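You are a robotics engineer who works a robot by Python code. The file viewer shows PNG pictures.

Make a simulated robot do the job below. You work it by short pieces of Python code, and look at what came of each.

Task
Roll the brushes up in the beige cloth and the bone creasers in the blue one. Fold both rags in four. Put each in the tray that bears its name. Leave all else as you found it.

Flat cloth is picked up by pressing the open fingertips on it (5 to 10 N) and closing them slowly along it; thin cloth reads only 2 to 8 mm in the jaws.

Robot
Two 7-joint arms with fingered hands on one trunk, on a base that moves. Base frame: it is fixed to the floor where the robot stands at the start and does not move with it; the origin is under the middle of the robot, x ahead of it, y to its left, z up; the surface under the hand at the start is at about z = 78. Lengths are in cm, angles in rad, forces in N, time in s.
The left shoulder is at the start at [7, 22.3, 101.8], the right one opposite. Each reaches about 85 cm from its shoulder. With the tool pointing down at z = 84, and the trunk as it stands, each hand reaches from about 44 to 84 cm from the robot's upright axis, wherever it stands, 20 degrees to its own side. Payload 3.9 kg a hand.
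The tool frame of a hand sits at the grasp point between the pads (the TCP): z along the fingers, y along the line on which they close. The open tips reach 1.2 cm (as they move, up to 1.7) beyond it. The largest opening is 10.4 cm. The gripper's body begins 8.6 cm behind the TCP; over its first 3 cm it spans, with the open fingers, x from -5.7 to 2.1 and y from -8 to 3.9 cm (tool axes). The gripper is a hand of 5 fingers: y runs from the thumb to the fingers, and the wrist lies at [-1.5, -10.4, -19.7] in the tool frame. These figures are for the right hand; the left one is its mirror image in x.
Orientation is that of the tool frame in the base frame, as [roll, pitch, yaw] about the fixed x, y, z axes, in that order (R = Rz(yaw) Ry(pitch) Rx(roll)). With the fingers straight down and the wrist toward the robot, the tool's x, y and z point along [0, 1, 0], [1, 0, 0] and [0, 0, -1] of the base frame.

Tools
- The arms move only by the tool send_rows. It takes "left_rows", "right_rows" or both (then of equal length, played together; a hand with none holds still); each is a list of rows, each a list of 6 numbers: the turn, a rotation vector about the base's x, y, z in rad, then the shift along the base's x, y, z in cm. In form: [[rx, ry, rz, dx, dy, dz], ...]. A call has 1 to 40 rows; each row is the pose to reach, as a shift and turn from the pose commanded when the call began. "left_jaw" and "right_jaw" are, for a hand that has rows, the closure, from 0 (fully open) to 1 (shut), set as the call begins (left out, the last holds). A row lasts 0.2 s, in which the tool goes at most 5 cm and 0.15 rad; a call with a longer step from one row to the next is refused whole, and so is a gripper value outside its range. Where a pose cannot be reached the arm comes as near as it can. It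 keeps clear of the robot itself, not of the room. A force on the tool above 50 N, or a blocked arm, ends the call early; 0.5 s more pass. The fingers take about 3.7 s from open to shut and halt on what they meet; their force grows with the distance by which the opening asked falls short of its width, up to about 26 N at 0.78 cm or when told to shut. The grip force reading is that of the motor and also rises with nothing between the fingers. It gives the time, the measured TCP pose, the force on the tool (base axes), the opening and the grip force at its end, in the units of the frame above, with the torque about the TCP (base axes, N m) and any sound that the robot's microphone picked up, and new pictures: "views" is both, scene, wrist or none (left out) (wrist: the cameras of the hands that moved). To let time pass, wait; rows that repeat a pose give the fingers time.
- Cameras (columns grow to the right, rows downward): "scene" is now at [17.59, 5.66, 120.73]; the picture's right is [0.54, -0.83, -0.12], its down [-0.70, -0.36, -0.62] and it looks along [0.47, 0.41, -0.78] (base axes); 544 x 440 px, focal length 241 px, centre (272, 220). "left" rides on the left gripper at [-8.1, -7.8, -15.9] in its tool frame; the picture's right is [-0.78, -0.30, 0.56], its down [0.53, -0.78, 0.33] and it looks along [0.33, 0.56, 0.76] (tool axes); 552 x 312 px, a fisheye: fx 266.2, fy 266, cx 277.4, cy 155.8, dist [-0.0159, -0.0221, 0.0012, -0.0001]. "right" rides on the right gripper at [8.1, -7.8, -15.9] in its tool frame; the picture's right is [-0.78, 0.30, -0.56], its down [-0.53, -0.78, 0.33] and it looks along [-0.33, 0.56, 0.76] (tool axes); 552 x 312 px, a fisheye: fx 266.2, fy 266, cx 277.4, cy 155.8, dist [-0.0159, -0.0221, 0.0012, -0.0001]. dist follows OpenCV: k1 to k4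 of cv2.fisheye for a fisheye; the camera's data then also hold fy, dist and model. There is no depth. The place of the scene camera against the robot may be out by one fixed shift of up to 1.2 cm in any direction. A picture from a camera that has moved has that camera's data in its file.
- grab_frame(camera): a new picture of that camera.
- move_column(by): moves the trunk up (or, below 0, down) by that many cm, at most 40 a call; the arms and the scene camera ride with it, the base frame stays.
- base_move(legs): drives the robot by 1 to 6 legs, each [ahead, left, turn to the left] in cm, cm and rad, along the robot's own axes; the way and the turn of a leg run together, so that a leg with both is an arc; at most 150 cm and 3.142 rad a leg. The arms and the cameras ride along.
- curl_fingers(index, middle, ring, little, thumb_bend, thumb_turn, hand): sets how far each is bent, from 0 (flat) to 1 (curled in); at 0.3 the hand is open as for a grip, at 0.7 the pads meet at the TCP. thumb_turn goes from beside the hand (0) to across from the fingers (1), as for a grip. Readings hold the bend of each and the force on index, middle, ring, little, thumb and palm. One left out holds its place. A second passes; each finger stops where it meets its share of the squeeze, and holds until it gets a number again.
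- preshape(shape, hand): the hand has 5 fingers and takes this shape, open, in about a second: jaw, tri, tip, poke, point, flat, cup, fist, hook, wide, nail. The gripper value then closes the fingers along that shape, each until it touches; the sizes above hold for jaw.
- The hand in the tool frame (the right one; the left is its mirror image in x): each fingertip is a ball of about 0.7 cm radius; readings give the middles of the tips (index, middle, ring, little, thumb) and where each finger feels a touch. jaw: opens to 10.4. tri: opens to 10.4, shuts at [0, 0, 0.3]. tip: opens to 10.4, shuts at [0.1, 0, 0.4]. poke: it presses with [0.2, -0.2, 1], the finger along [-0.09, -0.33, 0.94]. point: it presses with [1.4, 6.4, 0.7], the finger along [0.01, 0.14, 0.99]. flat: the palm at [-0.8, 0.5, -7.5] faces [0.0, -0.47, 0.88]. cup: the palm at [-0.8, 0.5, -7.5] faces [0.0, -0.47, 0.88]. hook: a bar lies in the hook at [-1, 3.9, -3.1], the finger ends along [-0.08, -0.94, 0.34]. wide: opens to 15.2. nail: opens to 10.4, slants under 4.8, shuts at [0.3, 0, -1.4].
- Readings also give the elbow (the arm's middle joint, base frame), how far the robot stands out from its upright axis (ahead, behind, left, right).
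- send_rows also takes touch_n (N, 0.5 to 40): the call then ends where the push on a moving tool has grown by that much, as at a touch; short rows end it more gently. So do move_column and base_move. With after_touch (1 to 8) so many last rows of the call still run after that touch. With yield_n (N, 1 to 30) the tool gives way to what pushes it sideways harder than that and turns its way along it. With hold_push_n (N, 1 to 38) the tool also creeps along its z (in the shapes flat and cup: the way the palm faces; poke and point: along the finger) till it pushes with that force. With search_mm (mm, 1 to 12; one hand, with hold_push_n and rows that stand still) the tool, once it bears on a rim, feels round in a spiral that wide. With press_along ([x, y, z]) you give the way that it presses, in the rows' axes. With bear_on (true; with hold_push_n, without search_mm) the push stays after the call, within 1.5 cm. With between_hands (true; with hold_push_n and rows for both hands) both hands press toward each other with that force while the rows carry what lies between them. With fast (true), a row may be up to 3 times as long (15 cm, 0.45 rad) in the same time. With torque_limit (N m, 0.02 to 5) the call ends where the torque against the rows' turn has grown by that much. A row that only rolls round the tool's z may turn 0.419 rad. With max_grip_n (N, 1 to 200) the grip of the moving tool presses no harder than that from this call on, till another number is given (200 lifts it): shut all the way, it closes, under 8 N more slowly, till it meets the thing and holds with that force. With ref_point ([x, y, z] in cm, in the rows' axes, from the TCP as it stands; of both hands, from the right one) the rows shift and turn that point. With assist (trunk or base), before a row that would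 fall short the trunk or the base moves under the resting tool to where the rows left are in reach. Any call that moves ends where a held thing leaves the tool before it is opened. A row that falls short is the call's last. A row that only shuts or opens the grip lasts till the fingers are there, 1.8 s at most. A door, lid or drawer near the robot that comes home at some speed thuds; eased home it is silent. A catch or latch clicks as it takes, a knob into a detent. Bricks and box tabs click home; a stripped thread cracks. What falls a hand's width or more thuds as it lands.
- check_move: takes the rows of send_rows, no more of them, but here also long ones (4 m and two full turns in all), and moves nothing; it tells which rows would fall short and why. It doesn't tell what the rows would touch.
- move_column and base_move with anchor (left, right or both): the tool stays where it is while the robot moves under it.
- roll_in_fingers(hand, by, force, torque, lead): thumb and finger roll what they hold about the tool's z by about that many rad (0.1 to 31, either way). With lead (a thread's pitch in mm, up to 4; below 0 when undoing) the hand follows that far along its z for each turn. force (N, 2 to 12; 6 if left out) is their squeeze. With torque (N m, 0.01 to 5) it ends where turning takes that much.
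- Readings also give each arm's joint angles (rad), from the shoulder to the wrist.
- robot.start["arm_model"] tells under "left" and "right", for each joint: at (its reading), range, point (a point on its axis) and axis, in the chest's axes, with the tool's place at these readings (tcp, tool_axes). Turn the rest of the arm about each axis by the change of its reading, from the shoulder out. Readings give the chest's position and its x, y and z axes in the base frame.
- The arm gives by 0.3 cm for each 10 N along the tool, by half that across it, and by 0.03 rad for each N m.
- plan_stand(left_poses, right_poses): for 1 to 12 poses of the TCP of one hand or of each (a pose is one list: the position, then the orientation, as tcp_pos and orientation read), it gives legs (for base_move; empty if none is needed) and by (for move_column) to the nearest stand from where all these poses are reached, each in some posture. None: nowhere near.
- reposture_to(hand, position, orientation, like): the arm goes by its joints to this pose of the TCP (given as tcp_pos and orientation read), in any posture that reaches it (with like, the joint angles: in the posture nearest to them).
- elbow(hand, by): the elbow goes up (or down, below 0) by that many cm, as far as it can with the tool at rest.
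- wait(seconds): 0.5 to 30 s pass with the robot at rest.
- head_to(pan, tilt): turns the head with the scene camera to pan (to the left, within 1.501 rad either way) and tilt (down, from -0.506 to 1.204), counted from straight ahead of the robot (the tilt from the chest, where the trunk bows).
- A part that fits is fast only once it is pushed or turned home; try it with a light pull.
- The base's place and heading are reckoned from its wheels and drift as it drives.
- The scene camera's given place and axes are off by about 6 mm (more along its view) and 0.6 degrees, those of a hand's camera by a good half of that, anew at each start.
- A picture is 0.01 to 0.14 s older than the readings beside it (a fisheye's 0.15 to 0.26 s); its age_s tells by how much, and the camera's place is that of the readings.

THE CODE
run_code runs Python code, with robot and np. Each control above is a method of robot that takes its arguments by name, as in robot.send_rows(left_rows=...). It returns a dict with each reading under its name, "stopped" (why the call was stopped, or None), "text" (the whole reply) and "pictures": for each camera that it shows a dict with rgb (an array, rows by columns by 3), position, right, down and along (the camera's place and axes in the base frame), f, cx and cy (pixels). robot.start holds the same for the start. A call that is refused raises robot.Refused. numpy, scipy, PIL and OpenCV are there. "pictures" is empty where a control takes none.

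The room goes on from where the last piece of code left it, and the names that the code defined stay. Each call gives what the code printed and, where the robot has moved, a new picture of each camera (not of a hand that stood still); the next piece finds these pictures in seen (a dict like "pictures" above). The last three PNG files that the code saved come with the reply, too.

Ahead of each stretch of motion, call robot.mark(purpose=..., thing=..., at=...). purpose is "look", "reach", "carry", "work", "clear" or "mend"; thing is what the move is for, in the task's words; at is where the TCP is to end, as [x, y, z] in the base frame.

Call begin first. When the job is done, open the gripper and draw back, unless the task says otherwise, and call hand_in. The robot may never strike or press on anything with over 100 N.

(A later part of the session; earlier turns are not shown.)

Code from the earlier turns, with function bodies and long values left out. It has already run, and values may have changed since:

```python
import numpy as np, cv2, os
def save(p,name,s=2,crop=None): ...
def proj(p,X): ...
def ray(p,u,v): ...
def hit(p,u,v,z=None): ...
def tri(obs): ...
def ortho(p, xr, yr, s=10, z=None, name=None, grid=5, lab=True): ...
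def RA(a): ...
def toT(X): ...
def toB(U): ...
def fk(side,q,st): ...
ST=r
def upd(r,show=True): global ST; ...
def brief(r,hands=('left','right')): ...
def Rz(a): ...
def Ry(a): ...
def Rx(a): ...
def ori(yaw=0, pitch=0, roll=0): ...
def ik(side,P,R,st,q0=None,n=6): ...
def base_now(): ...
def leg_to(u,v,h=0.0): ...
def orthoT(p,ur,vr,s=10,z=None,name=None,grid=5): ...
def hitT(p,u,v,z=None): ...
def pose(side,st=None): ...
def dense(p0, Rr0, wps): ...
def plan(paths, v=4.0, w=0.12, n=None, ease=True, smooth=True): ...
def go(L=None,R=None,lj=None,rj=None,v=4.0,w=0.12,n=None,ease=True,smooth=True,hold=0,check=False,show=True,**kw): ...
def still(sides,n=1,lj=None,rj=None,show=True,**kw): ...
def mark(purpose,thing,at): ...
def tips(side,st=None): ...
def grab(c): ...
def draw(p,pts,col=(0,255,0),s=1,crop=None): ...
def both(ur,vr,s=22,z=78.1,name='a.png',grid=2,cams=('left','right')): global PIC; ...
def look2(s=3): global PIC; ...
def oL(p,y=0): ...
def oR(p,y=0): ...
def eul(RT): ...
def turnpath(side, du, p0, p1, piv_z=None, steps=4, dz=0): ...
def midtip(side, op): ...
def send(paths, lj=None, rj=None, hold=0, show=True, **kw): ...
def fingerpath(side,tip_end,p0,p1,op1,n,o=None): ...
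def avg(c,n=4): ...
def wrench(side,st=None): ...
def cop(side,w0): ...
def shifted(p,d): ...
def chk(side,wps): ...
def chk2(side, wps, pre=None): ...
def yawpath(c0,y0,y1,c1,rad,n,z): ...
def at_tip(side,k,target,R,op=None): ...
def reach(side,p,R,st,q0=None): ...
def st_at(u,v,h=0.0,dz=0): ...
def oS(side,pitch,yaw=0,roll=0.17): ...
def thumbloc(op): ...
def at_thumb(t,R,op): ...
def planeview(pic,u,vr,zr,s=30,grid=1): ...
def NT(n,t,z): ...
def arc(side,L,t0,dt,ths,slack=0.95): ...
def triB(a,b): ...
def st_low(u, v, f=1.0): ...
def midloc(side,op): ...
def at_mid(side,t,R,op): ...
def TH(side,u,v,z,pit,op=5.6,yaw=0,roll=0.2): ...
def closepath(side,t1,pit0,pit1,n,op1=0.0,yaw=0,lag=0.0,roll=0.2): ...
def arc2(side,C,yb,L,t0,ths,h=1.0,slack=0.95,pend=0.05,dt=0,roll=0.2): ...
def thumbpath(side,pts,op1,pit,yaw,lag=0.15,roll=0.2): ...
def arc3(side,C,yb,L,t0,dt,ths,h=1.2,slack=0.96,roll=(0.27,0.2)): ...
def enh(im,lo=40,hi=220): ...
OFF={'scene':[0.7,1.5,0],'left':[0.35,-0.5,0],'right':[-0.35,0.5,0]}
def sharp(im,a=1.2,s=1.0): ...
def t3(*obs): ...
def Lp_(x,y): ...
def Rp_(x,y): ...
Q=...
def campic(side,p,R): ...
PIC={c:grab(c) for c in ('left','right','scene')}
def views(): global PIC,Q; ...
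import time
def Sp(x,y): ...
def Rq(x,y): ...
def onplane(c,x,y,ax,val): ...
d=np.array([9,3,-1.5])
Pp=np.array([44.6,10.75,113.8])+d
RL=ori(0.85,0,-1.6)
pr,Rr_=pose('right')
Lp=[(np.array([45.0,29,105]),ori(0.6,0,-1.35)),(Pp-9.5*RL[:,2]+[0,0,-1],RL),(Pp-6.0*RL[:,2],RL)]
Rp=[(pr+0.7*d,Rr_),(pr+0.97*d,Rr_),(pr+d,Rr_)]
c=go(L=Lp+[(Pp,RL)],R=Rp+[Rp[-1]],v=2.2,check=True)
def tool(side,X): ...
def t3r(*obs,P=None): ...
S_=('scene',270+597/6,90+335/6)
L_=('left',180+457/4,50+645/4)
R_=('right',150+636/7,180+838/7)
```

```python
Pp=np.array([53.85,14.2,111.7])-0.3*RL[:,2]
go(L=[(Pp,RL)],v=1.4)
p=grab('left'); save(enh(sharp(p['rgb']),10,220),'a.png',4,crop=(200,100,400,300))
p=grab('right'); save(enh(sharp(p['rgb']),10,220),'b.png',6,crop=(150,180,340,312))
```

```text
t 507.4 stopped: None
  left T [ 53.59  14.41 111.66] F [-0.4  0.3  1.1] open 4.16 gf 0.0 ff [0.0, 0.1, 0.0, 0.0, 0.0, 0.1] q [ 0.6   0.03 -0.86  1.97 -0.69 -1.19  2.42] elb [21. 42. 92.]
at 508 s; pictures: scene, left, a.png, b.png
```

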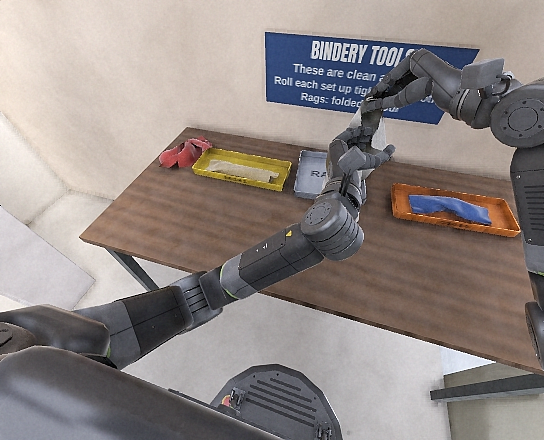

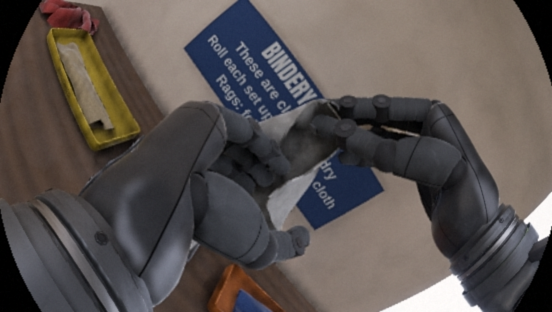

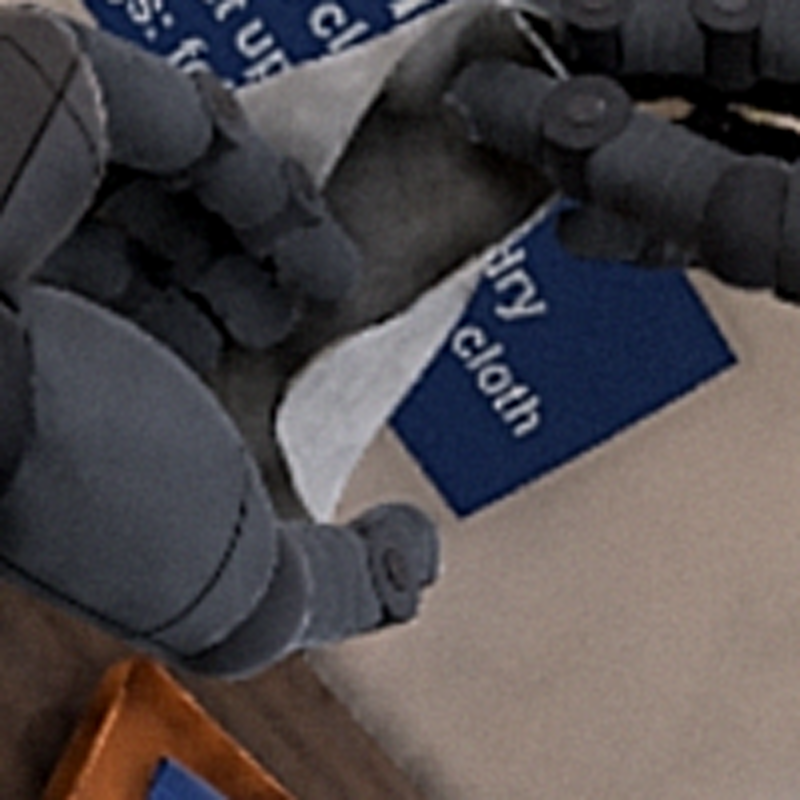

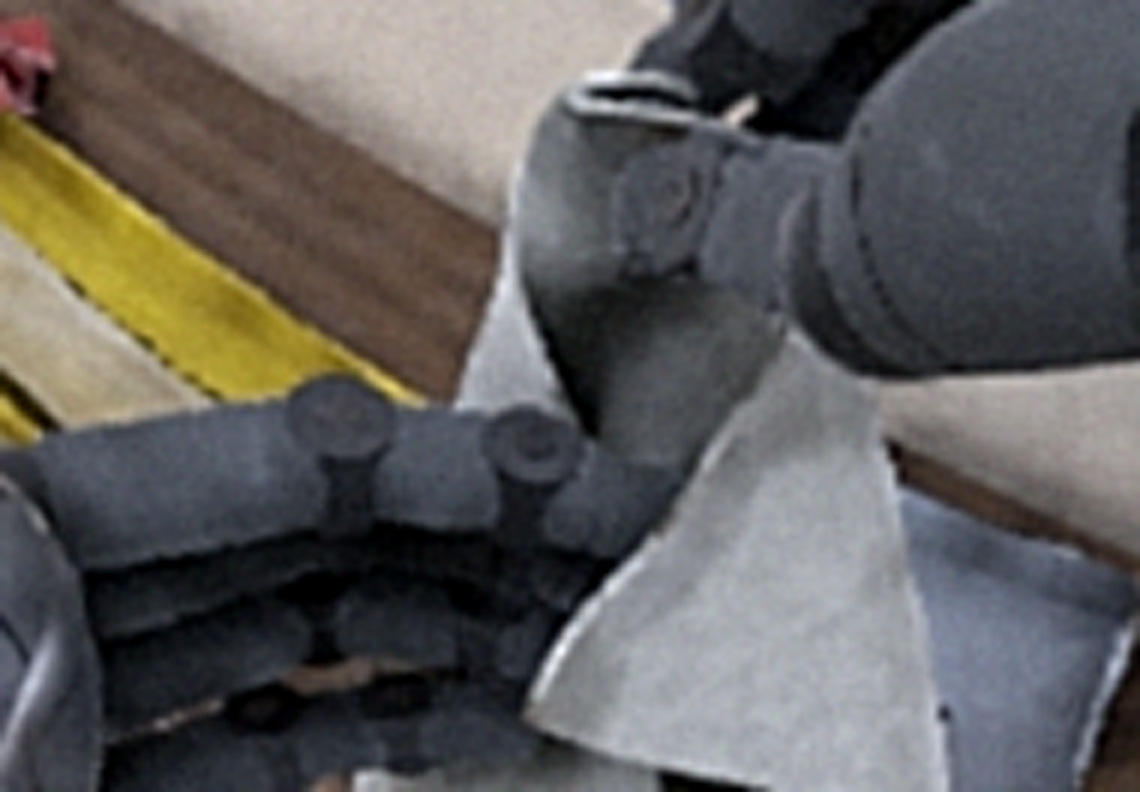

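```python
views()
X=t3r(('left',200+277/4,100+430/4),('right',150+527/6,180+715/6)); X2=t3(('left',200+277/4,100+430/4),('right',150+527/6,180+715/6)); print(X,tool('left',X[0]),tool('left',X2[0]))
still(['left'],9,lj=1,max_grip_n=12)
p=grab('left'); save(enh(sharp(p['rgb']),10,220),'a.png',4,crop=(200,100,400,300))
p=grab('right'); save(enh(sharp(p['rgb']),10,220),'b.png',6,crop=(150,180,340,312))
```

```text
(array([ 51.44,  15.43, 112.25]), array([0.45, 0.45])) [-0.65 -0.66 -2.27] [ 0.22  0.02 -1.48]
t 514.0 stopped: None
  left T [ 53.56  14.44 111.66] F [-0.1  0.6  1.5] open 0.0 gf 11.9 ff [0.1, 0.0, 0.0, 0.0, 0.0, 0.0] q [ 0.6   0.03 -0.86  1.98 -0.69 -1.19  2.42] elb [21. 42. 92.]
at 515 s; pictures: scene, left, a.png, b.png
```

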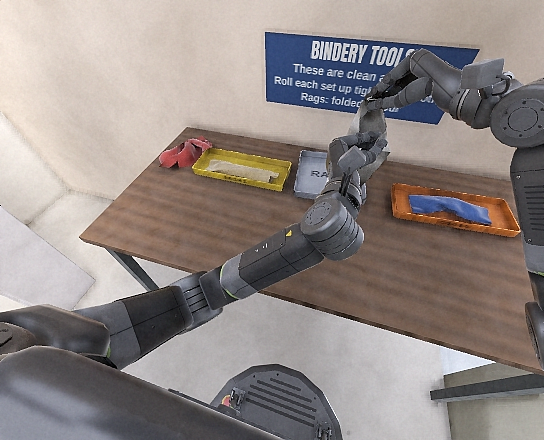

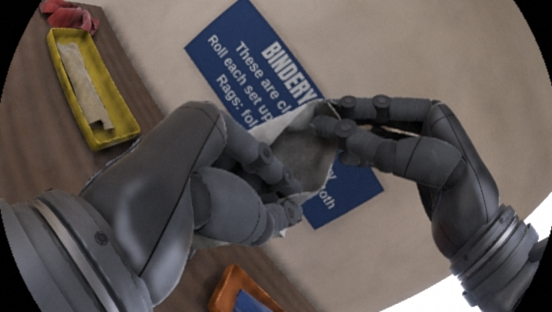

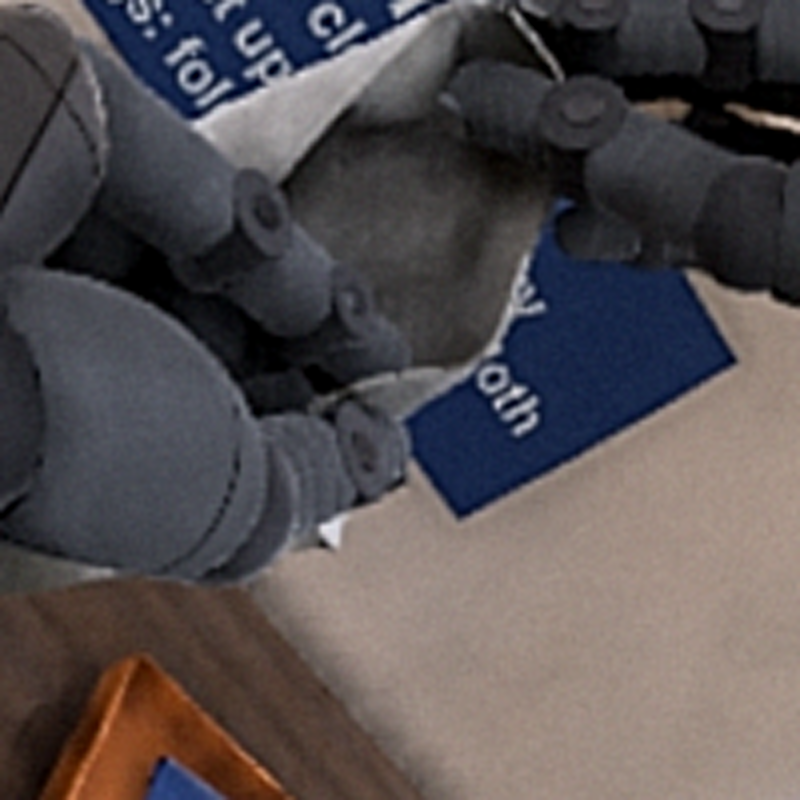

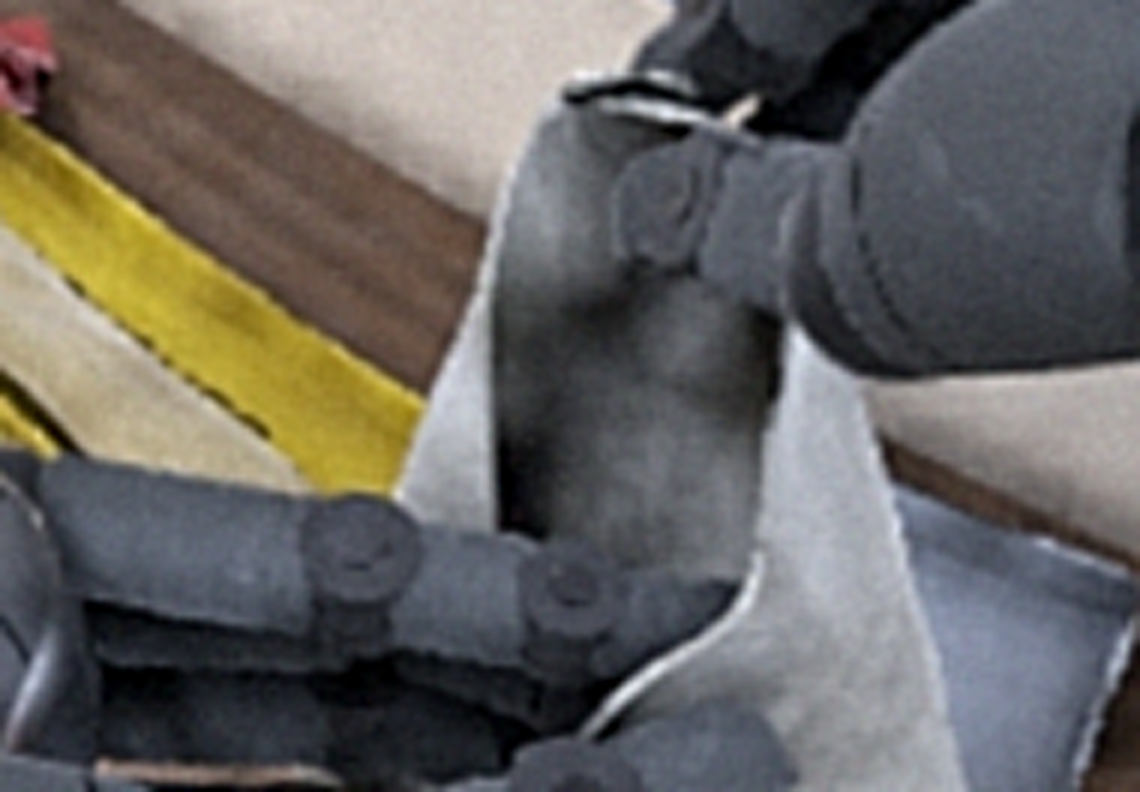

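```python
pr,Rr_=pose('right'); pl,Rl=pose('left')
LH=(np.array([53.0,26,121]),ori(0.2,-0.45,-0.8)); RW=(np.array([50.0,5,95]),ori(-0.5,0,1.3))
Rp=[(pr-0.3*Rr_[:,2],Rr_),(pr-4.5*Rr_[:,2]+[0,-1.5,0],Rr_),(np.array([53.0,3,108]),ori(0,-0.3,0.9)),RW]
Lp=[(pl+[0,0,0.01],Rl),(pl+[0,1.5,0.5],Rl),(np.array([53.0,22,117]),ori(0.5,-0.2,-1.2)),LH]
c=go(L=Lp,R=Rp,v=[0.08,1.8,3,3],check=True)
if 'every row' in c['text']:
    mark('work','grey rag',LH[0])
    go(L=Lp,R=Rp,v=[0.08,1.8,3,3],rj=0.5)
    time.sleep(2.5); views()
    save(enh(sharp(PIC['scene']['rgb']),20,230),'a.png',6,crop=(240,90,410,270)); save(enh(sharp(PIC['right']['rgb']),10,220),'b.png',3)
```

```text
21 rows: every row is in reach
left fingertips at the last pose, as now bent (base frame): [[46.4, 36.6, 121.4], [46.1, 38.0, 120.1], [45.8, 39.3, 119.2], [45.2, 41.3, 119.1], [45.2, 36.6, 120.4]]
right fingertips at the last pose, as now bent (base frame): [[48.4, 16.7, 95.5], [48.0, 16.3, 93.8], [47.3, 15.6, 92.4], [47.2, 13.9, 91.3], [46.8, 16.8, 94.9]]
t 521.3 stopped: None
  left T [ 52.99  26.   120.97] F [-0.2  0.   0.7] open 0.0 gf 11.9 ff [0.0, 0.1, 0.0, 0.0, 0.0, 0.0] q [ 1.2   0.66 -0.74  2.12  0.62 -1.23  1.46] elb [ 28.  61. 110.]
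  right T [50.06  5.06 95.08] F [ 1.4 -0.9 -0.7] open 5.18 gf 0.1 ff [0.0, 0.1, 0.0, 0.0, 0.0, 0.0] q [ 0.03  0.3  -0.05  2.07  0.65 -0.7   1.11] elb [  4. -12.  87.]
at 525 s; pictures: scene, right, left, a.png, b.png
```

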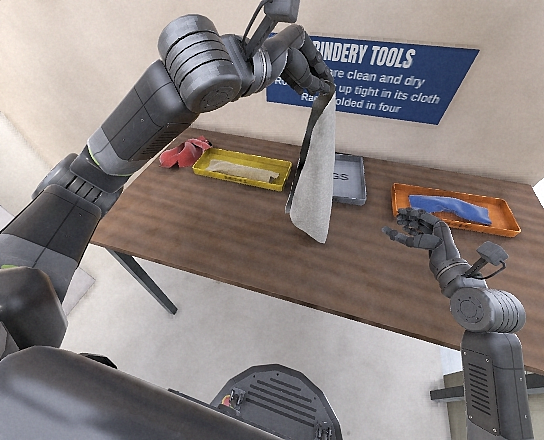

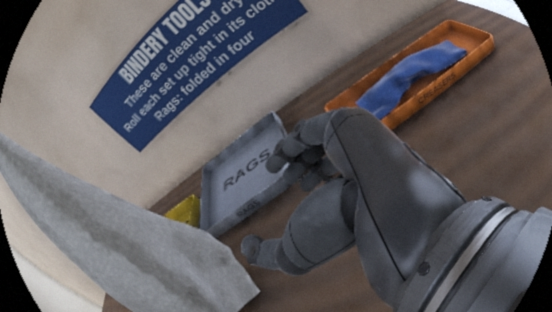

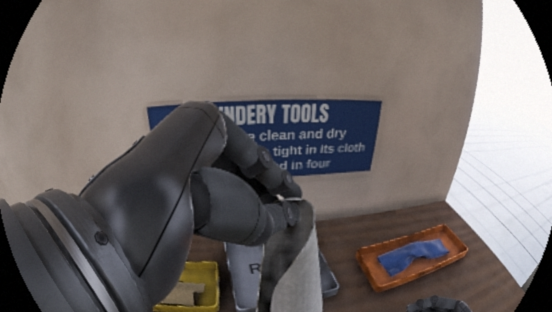

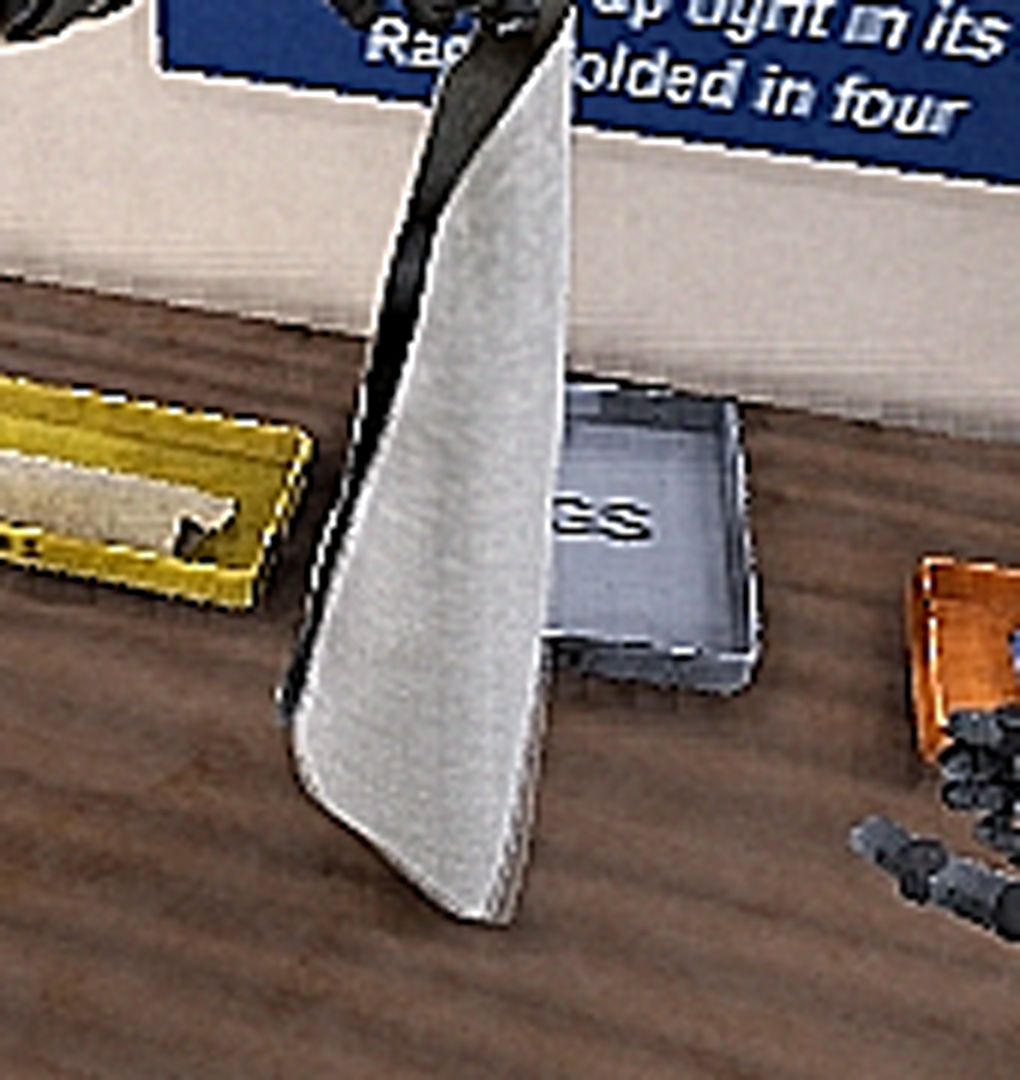

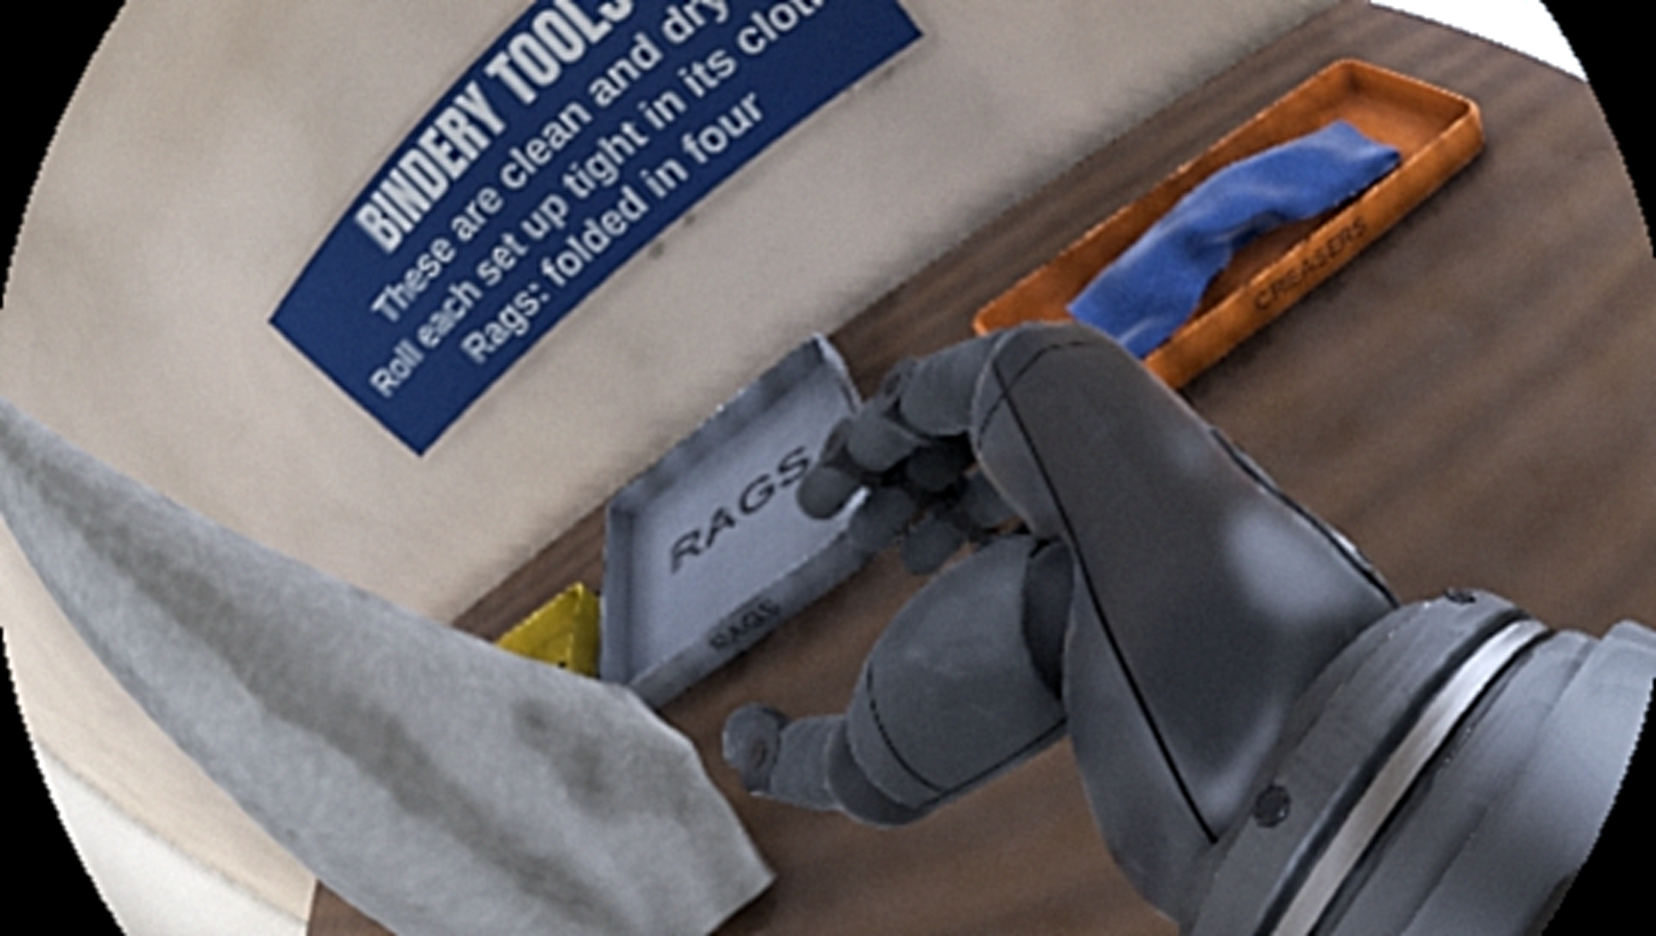

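```python
print([onplane('right',775/3,878/3,0,u) for u in (51,53,55)])
print([onplane('scene',240+300/6,90+775/6,0,u) for u in (45,47,49)],[onplane('scene',240+500/6,90+925/6,0,u) for u in (45,47,49)])
for p,R in [((55,24,117),ori(0.9,-0.35,-0.25)),((55,24,117),ori(1.4,-0.4,-0.3)),((55,24,117),ori(1.4,-0.6,-0.5)),((52,30,117),ori(1.6,-0.3,-0.6)),((52,30,117),ori(1.2,0,-0.5)),((52,30,117),ori(0.5,0,0))]:
    print(reach('left',p,R,ST))
    go(L=[(np.array(p,float),R)],check=True)
```

```text
[array([51. , 16.5, 82.8]), array([53. , 19.4, 79.3]), array([55. , 22.2, 75.7])]
[array([45. , 28. , 93.8]), array([47. , 28.4, 91.4]), array([49. , 28.8, 88.9])] [array([45., 19., 87.]), array([47. , 18.9, 84.2]), array([49. , 18.8, 81.4])]
(np.float64(0.0), array([ 2.23,  0.09, -1.97,  1.55,  1.29, -1.72,  2.25]), np.float64(0.29), array([ 29.,  43., 138.]))
11 rows: every row is in reach
left fingertips at the last pose, as now bent (base frame): [[49.0, 35.8, 116.9], [47.4, 36.4, 116.4], [45.9, 37.2, 116.3], [44.1, 37.8, 117.3], [47.8, 35.2, 116.4]]
(np.float64(0.01), array([ 2.2 , -0.2 , -2.13,  1.14,  1.52, -1.95,  2.42]), np.float64(0.05), array([ 29.,  34., 136.]))
15 rows: every row is in reach
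left fingertips at the last pose, as now bent (base frame): [[48.9, 36.2, 117.0], [47.2, 36.0, 116.4], [45.6, 36.0, 116.2], [43.7, 35.8, 117.1], [48.2, 35.1, 116.4]]
(np.float64(0.01), array([ 2.21, -0.21, -2.17,  1.33,  1.33, -1.97,  2.59]), np.float64(0.03), array([ 29.,  33., 136.]))
14 rows: every row is in reach
left fingertips at the last pose, as now bent (base frame): [[48.9, 36.1, 117.2], [47.3, 36.3, 116.3], [45.8, 36.5, 115.9], [43.7, 36.2, 116.4], [48.2, 35.2, 116.3]]
(np.float64(0.01), array([ 2.36, -0.01, -2.19,  1.57,  1.59, -1.85,  2.93]), np.float64(0.07), array([ 27.,  40., 140.]))
15 rows: every row is in reach
left fingertips at the last pose, as now bent (base frame): [[44.6, 41.4, 117.2], [43.1, 41.1, 116.1], [41.6, 40.9, 115.5], [39.6, 40.5, 115.8], [44.1, 40.3, 116.5]]
(np.float64(0.0), array([ 2.26,  0.38, -1.9 ,  1.78,  1.41, -1.68,  2.65]), np.float64(0.33), array([ 27.,  52., 137.]))
12 rows: every row is in reach
left fingertips at the last pose, as now bent (base frame): [[44.7, 41.2, 117.0], [43.1, 41.1, 116.2], [41.6, 41.3, 115.7], [39.5, 41.8, 116.1], [43.8, 40.1, 116.7]]
(np.float64(0.0), array([ 2.21,  0.41, -1.83,  1.62,  1.48, -1.6 ,  1.63]), np.float64(0.41), array([ 28.,  53., 136.]))
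11 rows: every row is in reach
left fingertips at the last pose, as now bent (base frame): [[44.6, 40.7, 116.6], [43.1, 41.8, 116.6], [42.1, 43.0, 116.9], [41.2, 44.3, 118.3], [43.1, 40.5, 116.7]]
at 529 s; pictures: scene
```

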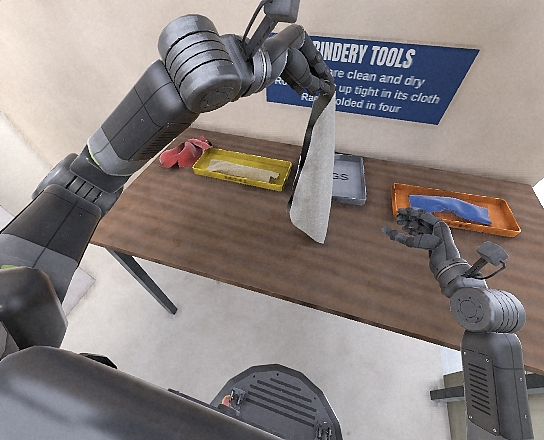

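```python
LH=(np.array([54.0,27,120]),ori(1.2,-0.3,-0.3))
c=go(L=[LH],w=0.11,check=True)
if 'every row' in c['text']:
    mark('work','grey rag',LH[0]); go(L=[LH],w=0.11)
    time.sleep(2.0); views()
    save(enh(sharp(PIC['scene']['rgb']),20,230),'a.png',6,crop=(240,90,410,270)); save(enh(sharp(PIC['right']['rgb']),10,220),'b.png',4,crop=(0,100,350,312))
```

```text
14 rows: every row is in reach
left fingertips at the last pose, as now bent (base frame): [[47.3, 38.7, 119.9], [45.6, 38.9, 119.4], [44.0, 39.1, 119.2], [42.1, 39.4, 120.1], [46.4, 37.8, 119.5]]
t 535.7 stopped: None
  left T [ 54.02  26.9  120.05] F [-0.2  0.  -0.2] open 0.0 gf 11.8 ff [0.0, 0.0, 0.0, 0.1, 0.1, 0.0] q [ 2.16  0.11 -1.8   1.44  1.27 -2.01  2.33] elb [ 31.  44. 136.]
at 539 s; pictures: scene, left, a.png, b.png
```

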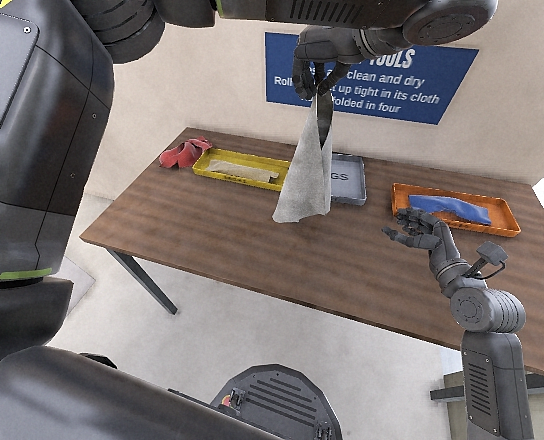

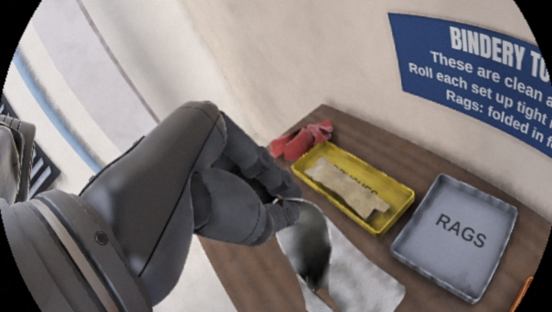

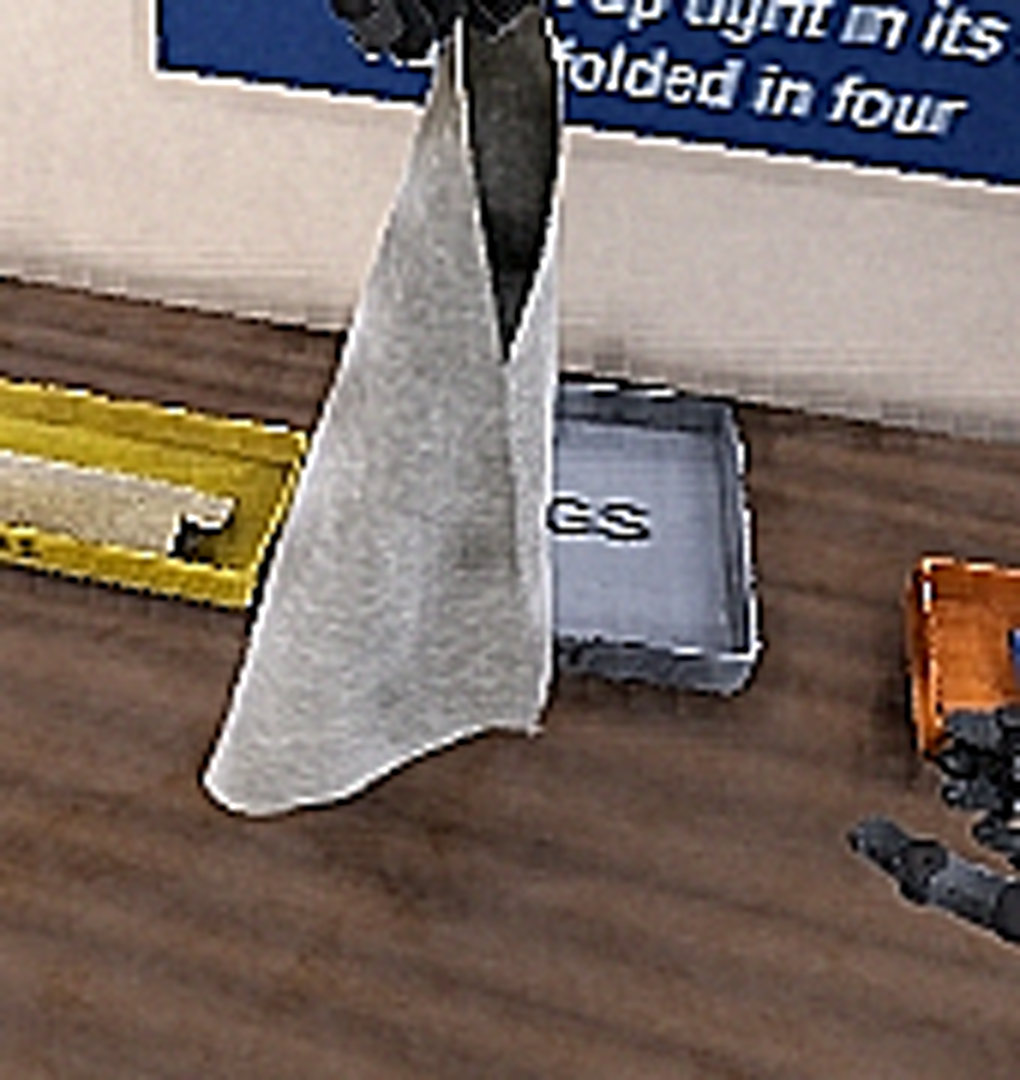

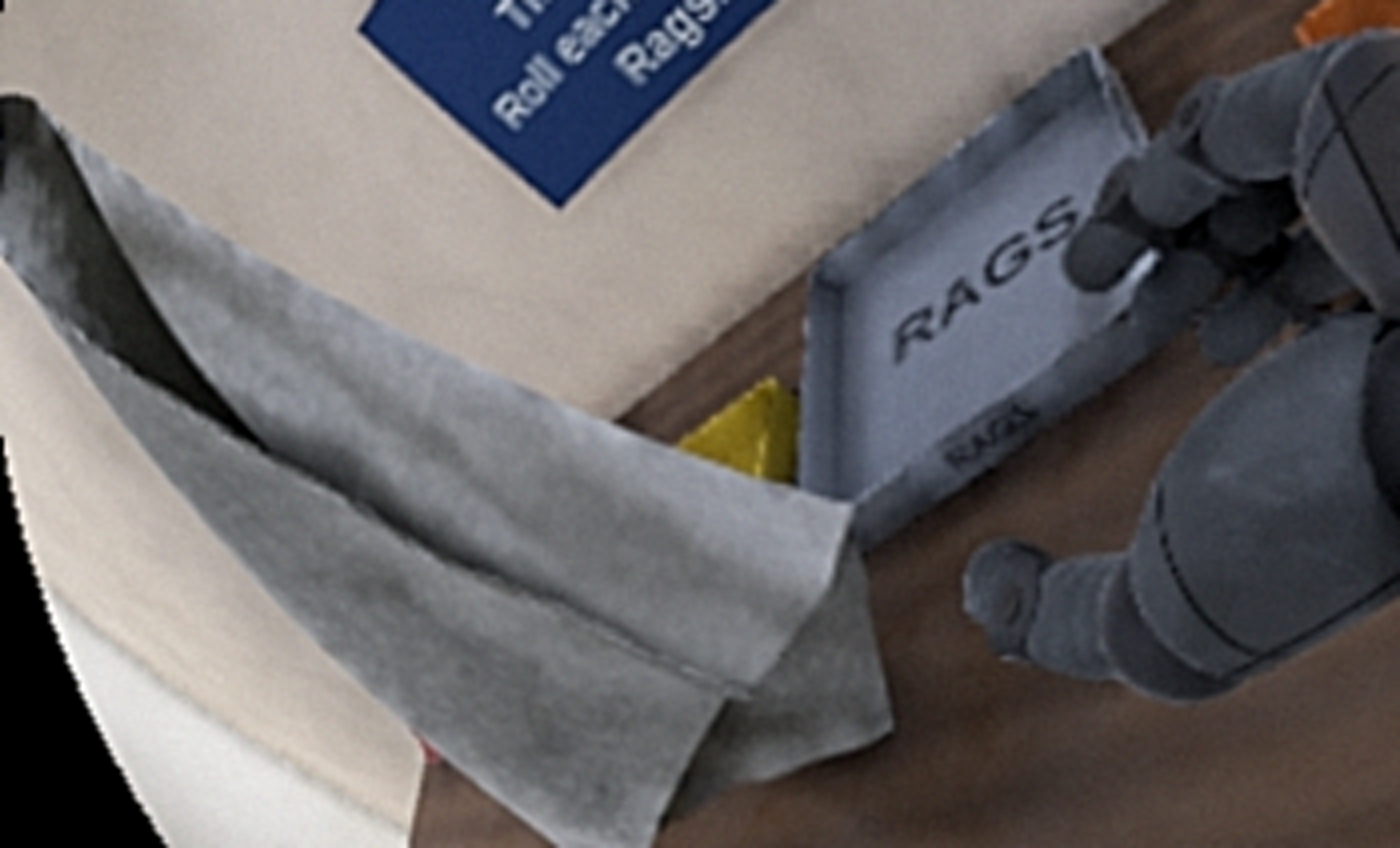

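```python
PIC={c:avg(c,5) for c in ('scene','left','right')}; Q={c:shifted(PIC[c],OFF[c]) for c in PIC}
save(enh(sharp(PIC['right']['rgb']),30,170),'a.png',10,crop=(120,212,240,312)); save(enh(sharp(PIC['scene']['rgb']),40,240),'b.png',12,crop=(268,150,345,232)); save(enh(sharp(PIC['left']['rgb']),10,220),'c.png',7,crop=(260,190,420,312))
print(t3(('scene',240+537/6,90+735/6),('right',748/4,100+693/4)))
```

```text
(array([51.2, 19.2, 91.9]), array([0.23, 0.23]))
at 541 s; pictures: a.png, b.png, c.png
```

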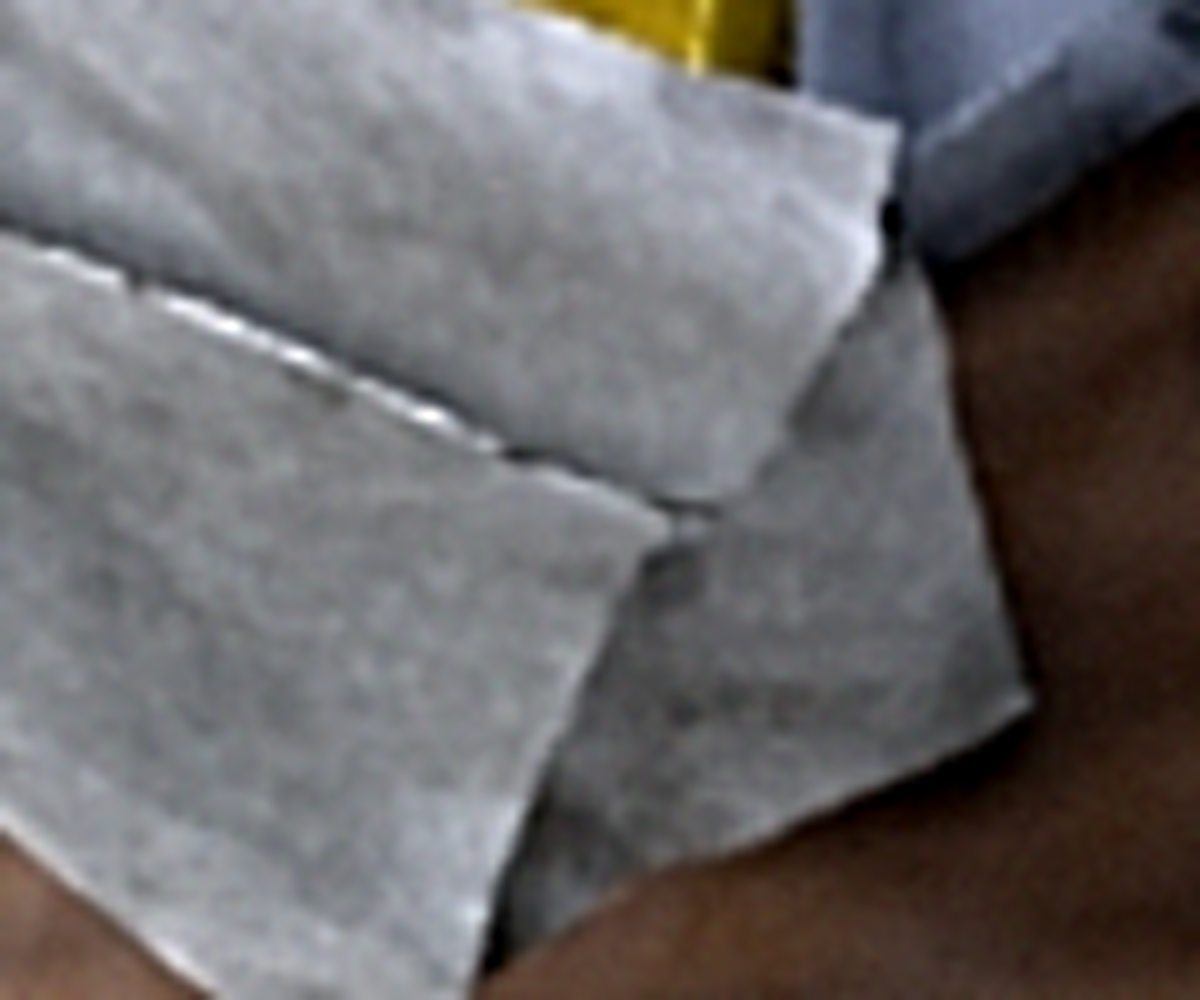

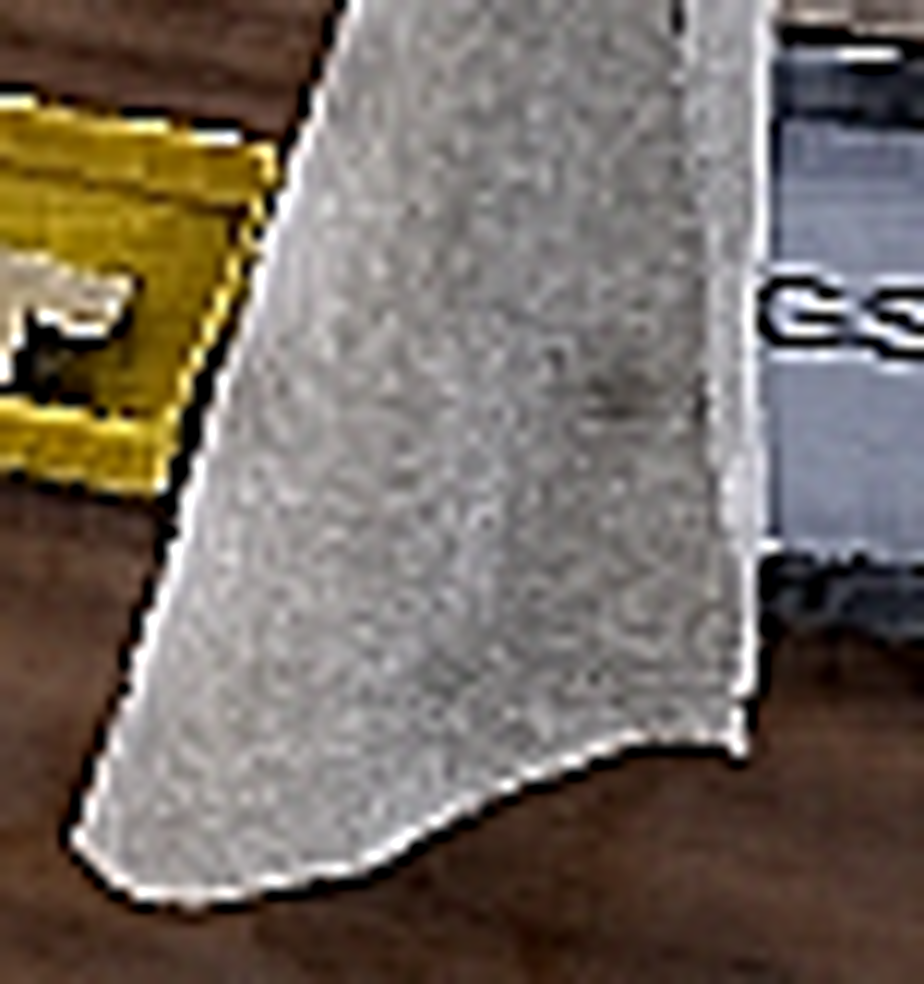

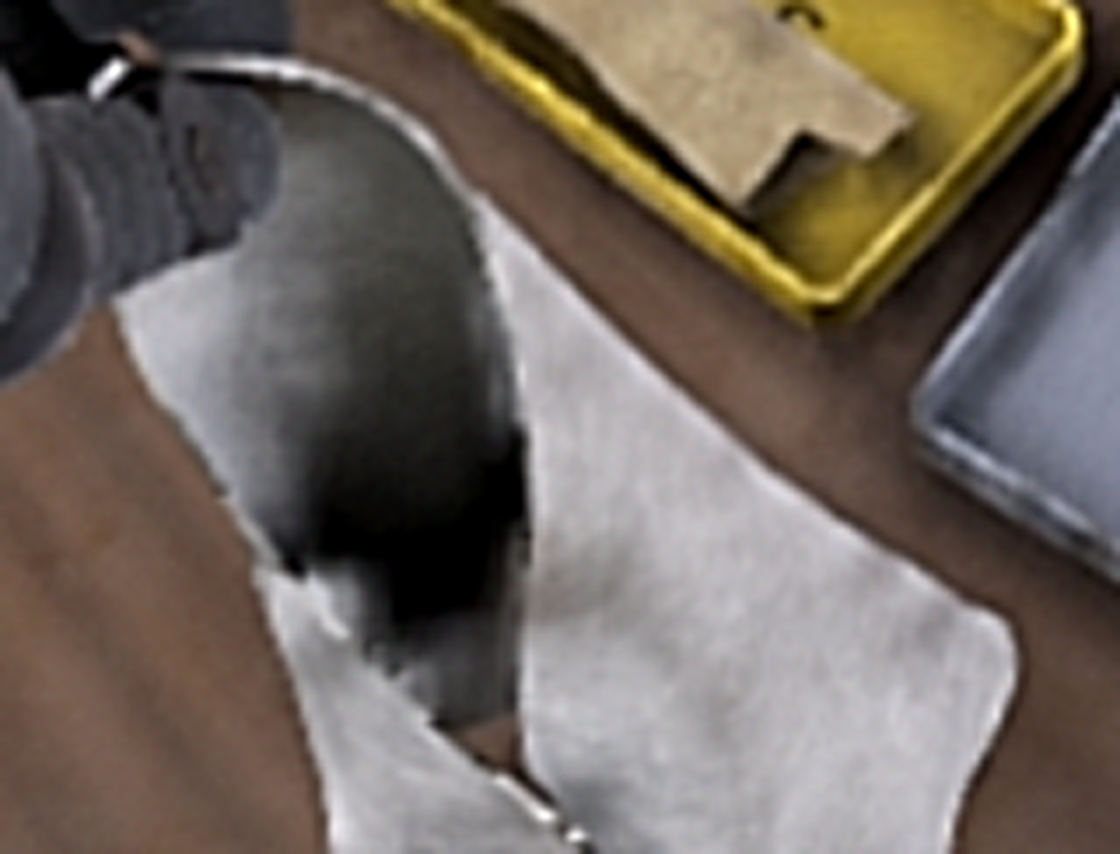

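```python
pl,Rl=pose('left'); pin=pl+0.35*Rl[:,2]
Y=t3(('scene',268+740/12,150+755/12),('right',120+675/10,212+530/10)); print('Y',Y,np.linalg.norm(Y[0]-pin))
print('Xfold',t3(('left',260+1010/7,190+640/7),('right',120+895/10,212+125/10)))
def onsph(c,x,y,C,r):
    o=toT(Q[c]['position']); d=toT(ray(Q[c],x,y)); b=(o-C)@d; q=b*b-((o-C)@(o-C)-r*r)
    return (o+d*(-b+np.sqrt(q))).round(1) if q>0 else None
for r in (29,29.5,30,31): print(r,'X',onsph('right',192,263.5,pin,r))
print(toT(Q['right']['position']))
for pt in [(630,740),(360,875),(80,840)]:
    print(pt,[ (onplane('scene',268+pt[0]/12,150+pt[1]/12,0,u).tolist(),((proj(Q['right'],toB(onplane('scene',268+pt[0]/12,150+pt[1]/12,0,u)))-[120,212])*10).round(0).tolist()) for u in (48,50,52)])
print('Z',onplane('right',120+103,212+70,2,78.6))
```

```text
Y (array([51.9, 19.1, 91.7]), array([0.23, 0.23])) 29.196586701351443
Xfold (array([63.9, 23.4, 85.8]), array([0.19, 0.19]))
29 X [51.4 17.3 92.5]
29.5 X [52.4 18.9 91.4]
30 X [53.3 20.1 90.5]
31 X [54.7 22.1 89.1]
[ 37.11739483  -3.12855038 107.16      ]
(630, 740) [([48.0, 21.4, 95.4], [250.0, 771.0]), ([50.0, 21.4, 93.2], [442.0, 693.0]), ([52.0, 21.4, 91.0], [615.0, 620.0])]
(360, 875) [([48.0, 26.3, 89.4], [468.0, 1022.0]), ([50.0, 26.6, 86.9], [621.0, 953.0]), ([52.0, 26.9, 84.5], [751.0, 887.0])]
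(80, 840) [([48.0, 32.6, 88.4], [300.0, 1097.0]), ([50.0, 33.2, 85.9], [430.0, 1039.0]), ([52.0, 33.8, 83.4], [548.0, 985.0])]
Z [57.7 27.3 78.6]
at 541 s; pictures: none, as the robot has not moved
```

```python
RR=ori(0.15,0,1.5); Py=np.array([51.55,20.9,92.7])
print(reach('right',Py,RR,ST))
c=go(R=[(Py-6.5*RR[:,2],RR),(Py,RR)],check=True)
if 'every row' in c['text']:
    mark('reach','grey rag',Py)
    go(R=[(Py-6.0*RR[:,2],RR)],v=2,rj=0.6,max_grip_n=12)
    views()
    save(enh(sharp(PIC['right']['rgb']),15,190),'a.png',4,crop=(60,60,380,312)); save(enh(sharp(PIC['scene']['rgb']),20,240),'b.png',9,crop=(268,150,400,250))
```

```text
(np.float64(0.0), array([ 0.42,  0.27, -0.43,  1.46,  1.71, -0.72,  0.25]), np.float64(0.67), array([ 16., -11.,  90.]))
9 rows: every row is in reach
right fingertips at the last pose, as now bent (base frame): [[48.3, 33.7, 93.3], [48.4, 33.6, 91.6], [48.6, 33.1, 90.0], [49.3, 32.0, 88.5], [42.2, 31.1, 92.7]]
t 543.0 stopped: None
  right T [52.43 15.04 93.1 ] F [ 1.6 -1.5 -0.3] open 4.22 gf 0.0 ff [0.0, 0.0, 0.0, 0.1, 0.1, 0.0] q [ 0.42  0.34 -0.33  1.44  1.8  -0.84  0.2 ] elb [ 15. -13.  91.]
at 544 s; pictures: scene, right, a.png, b.png
```

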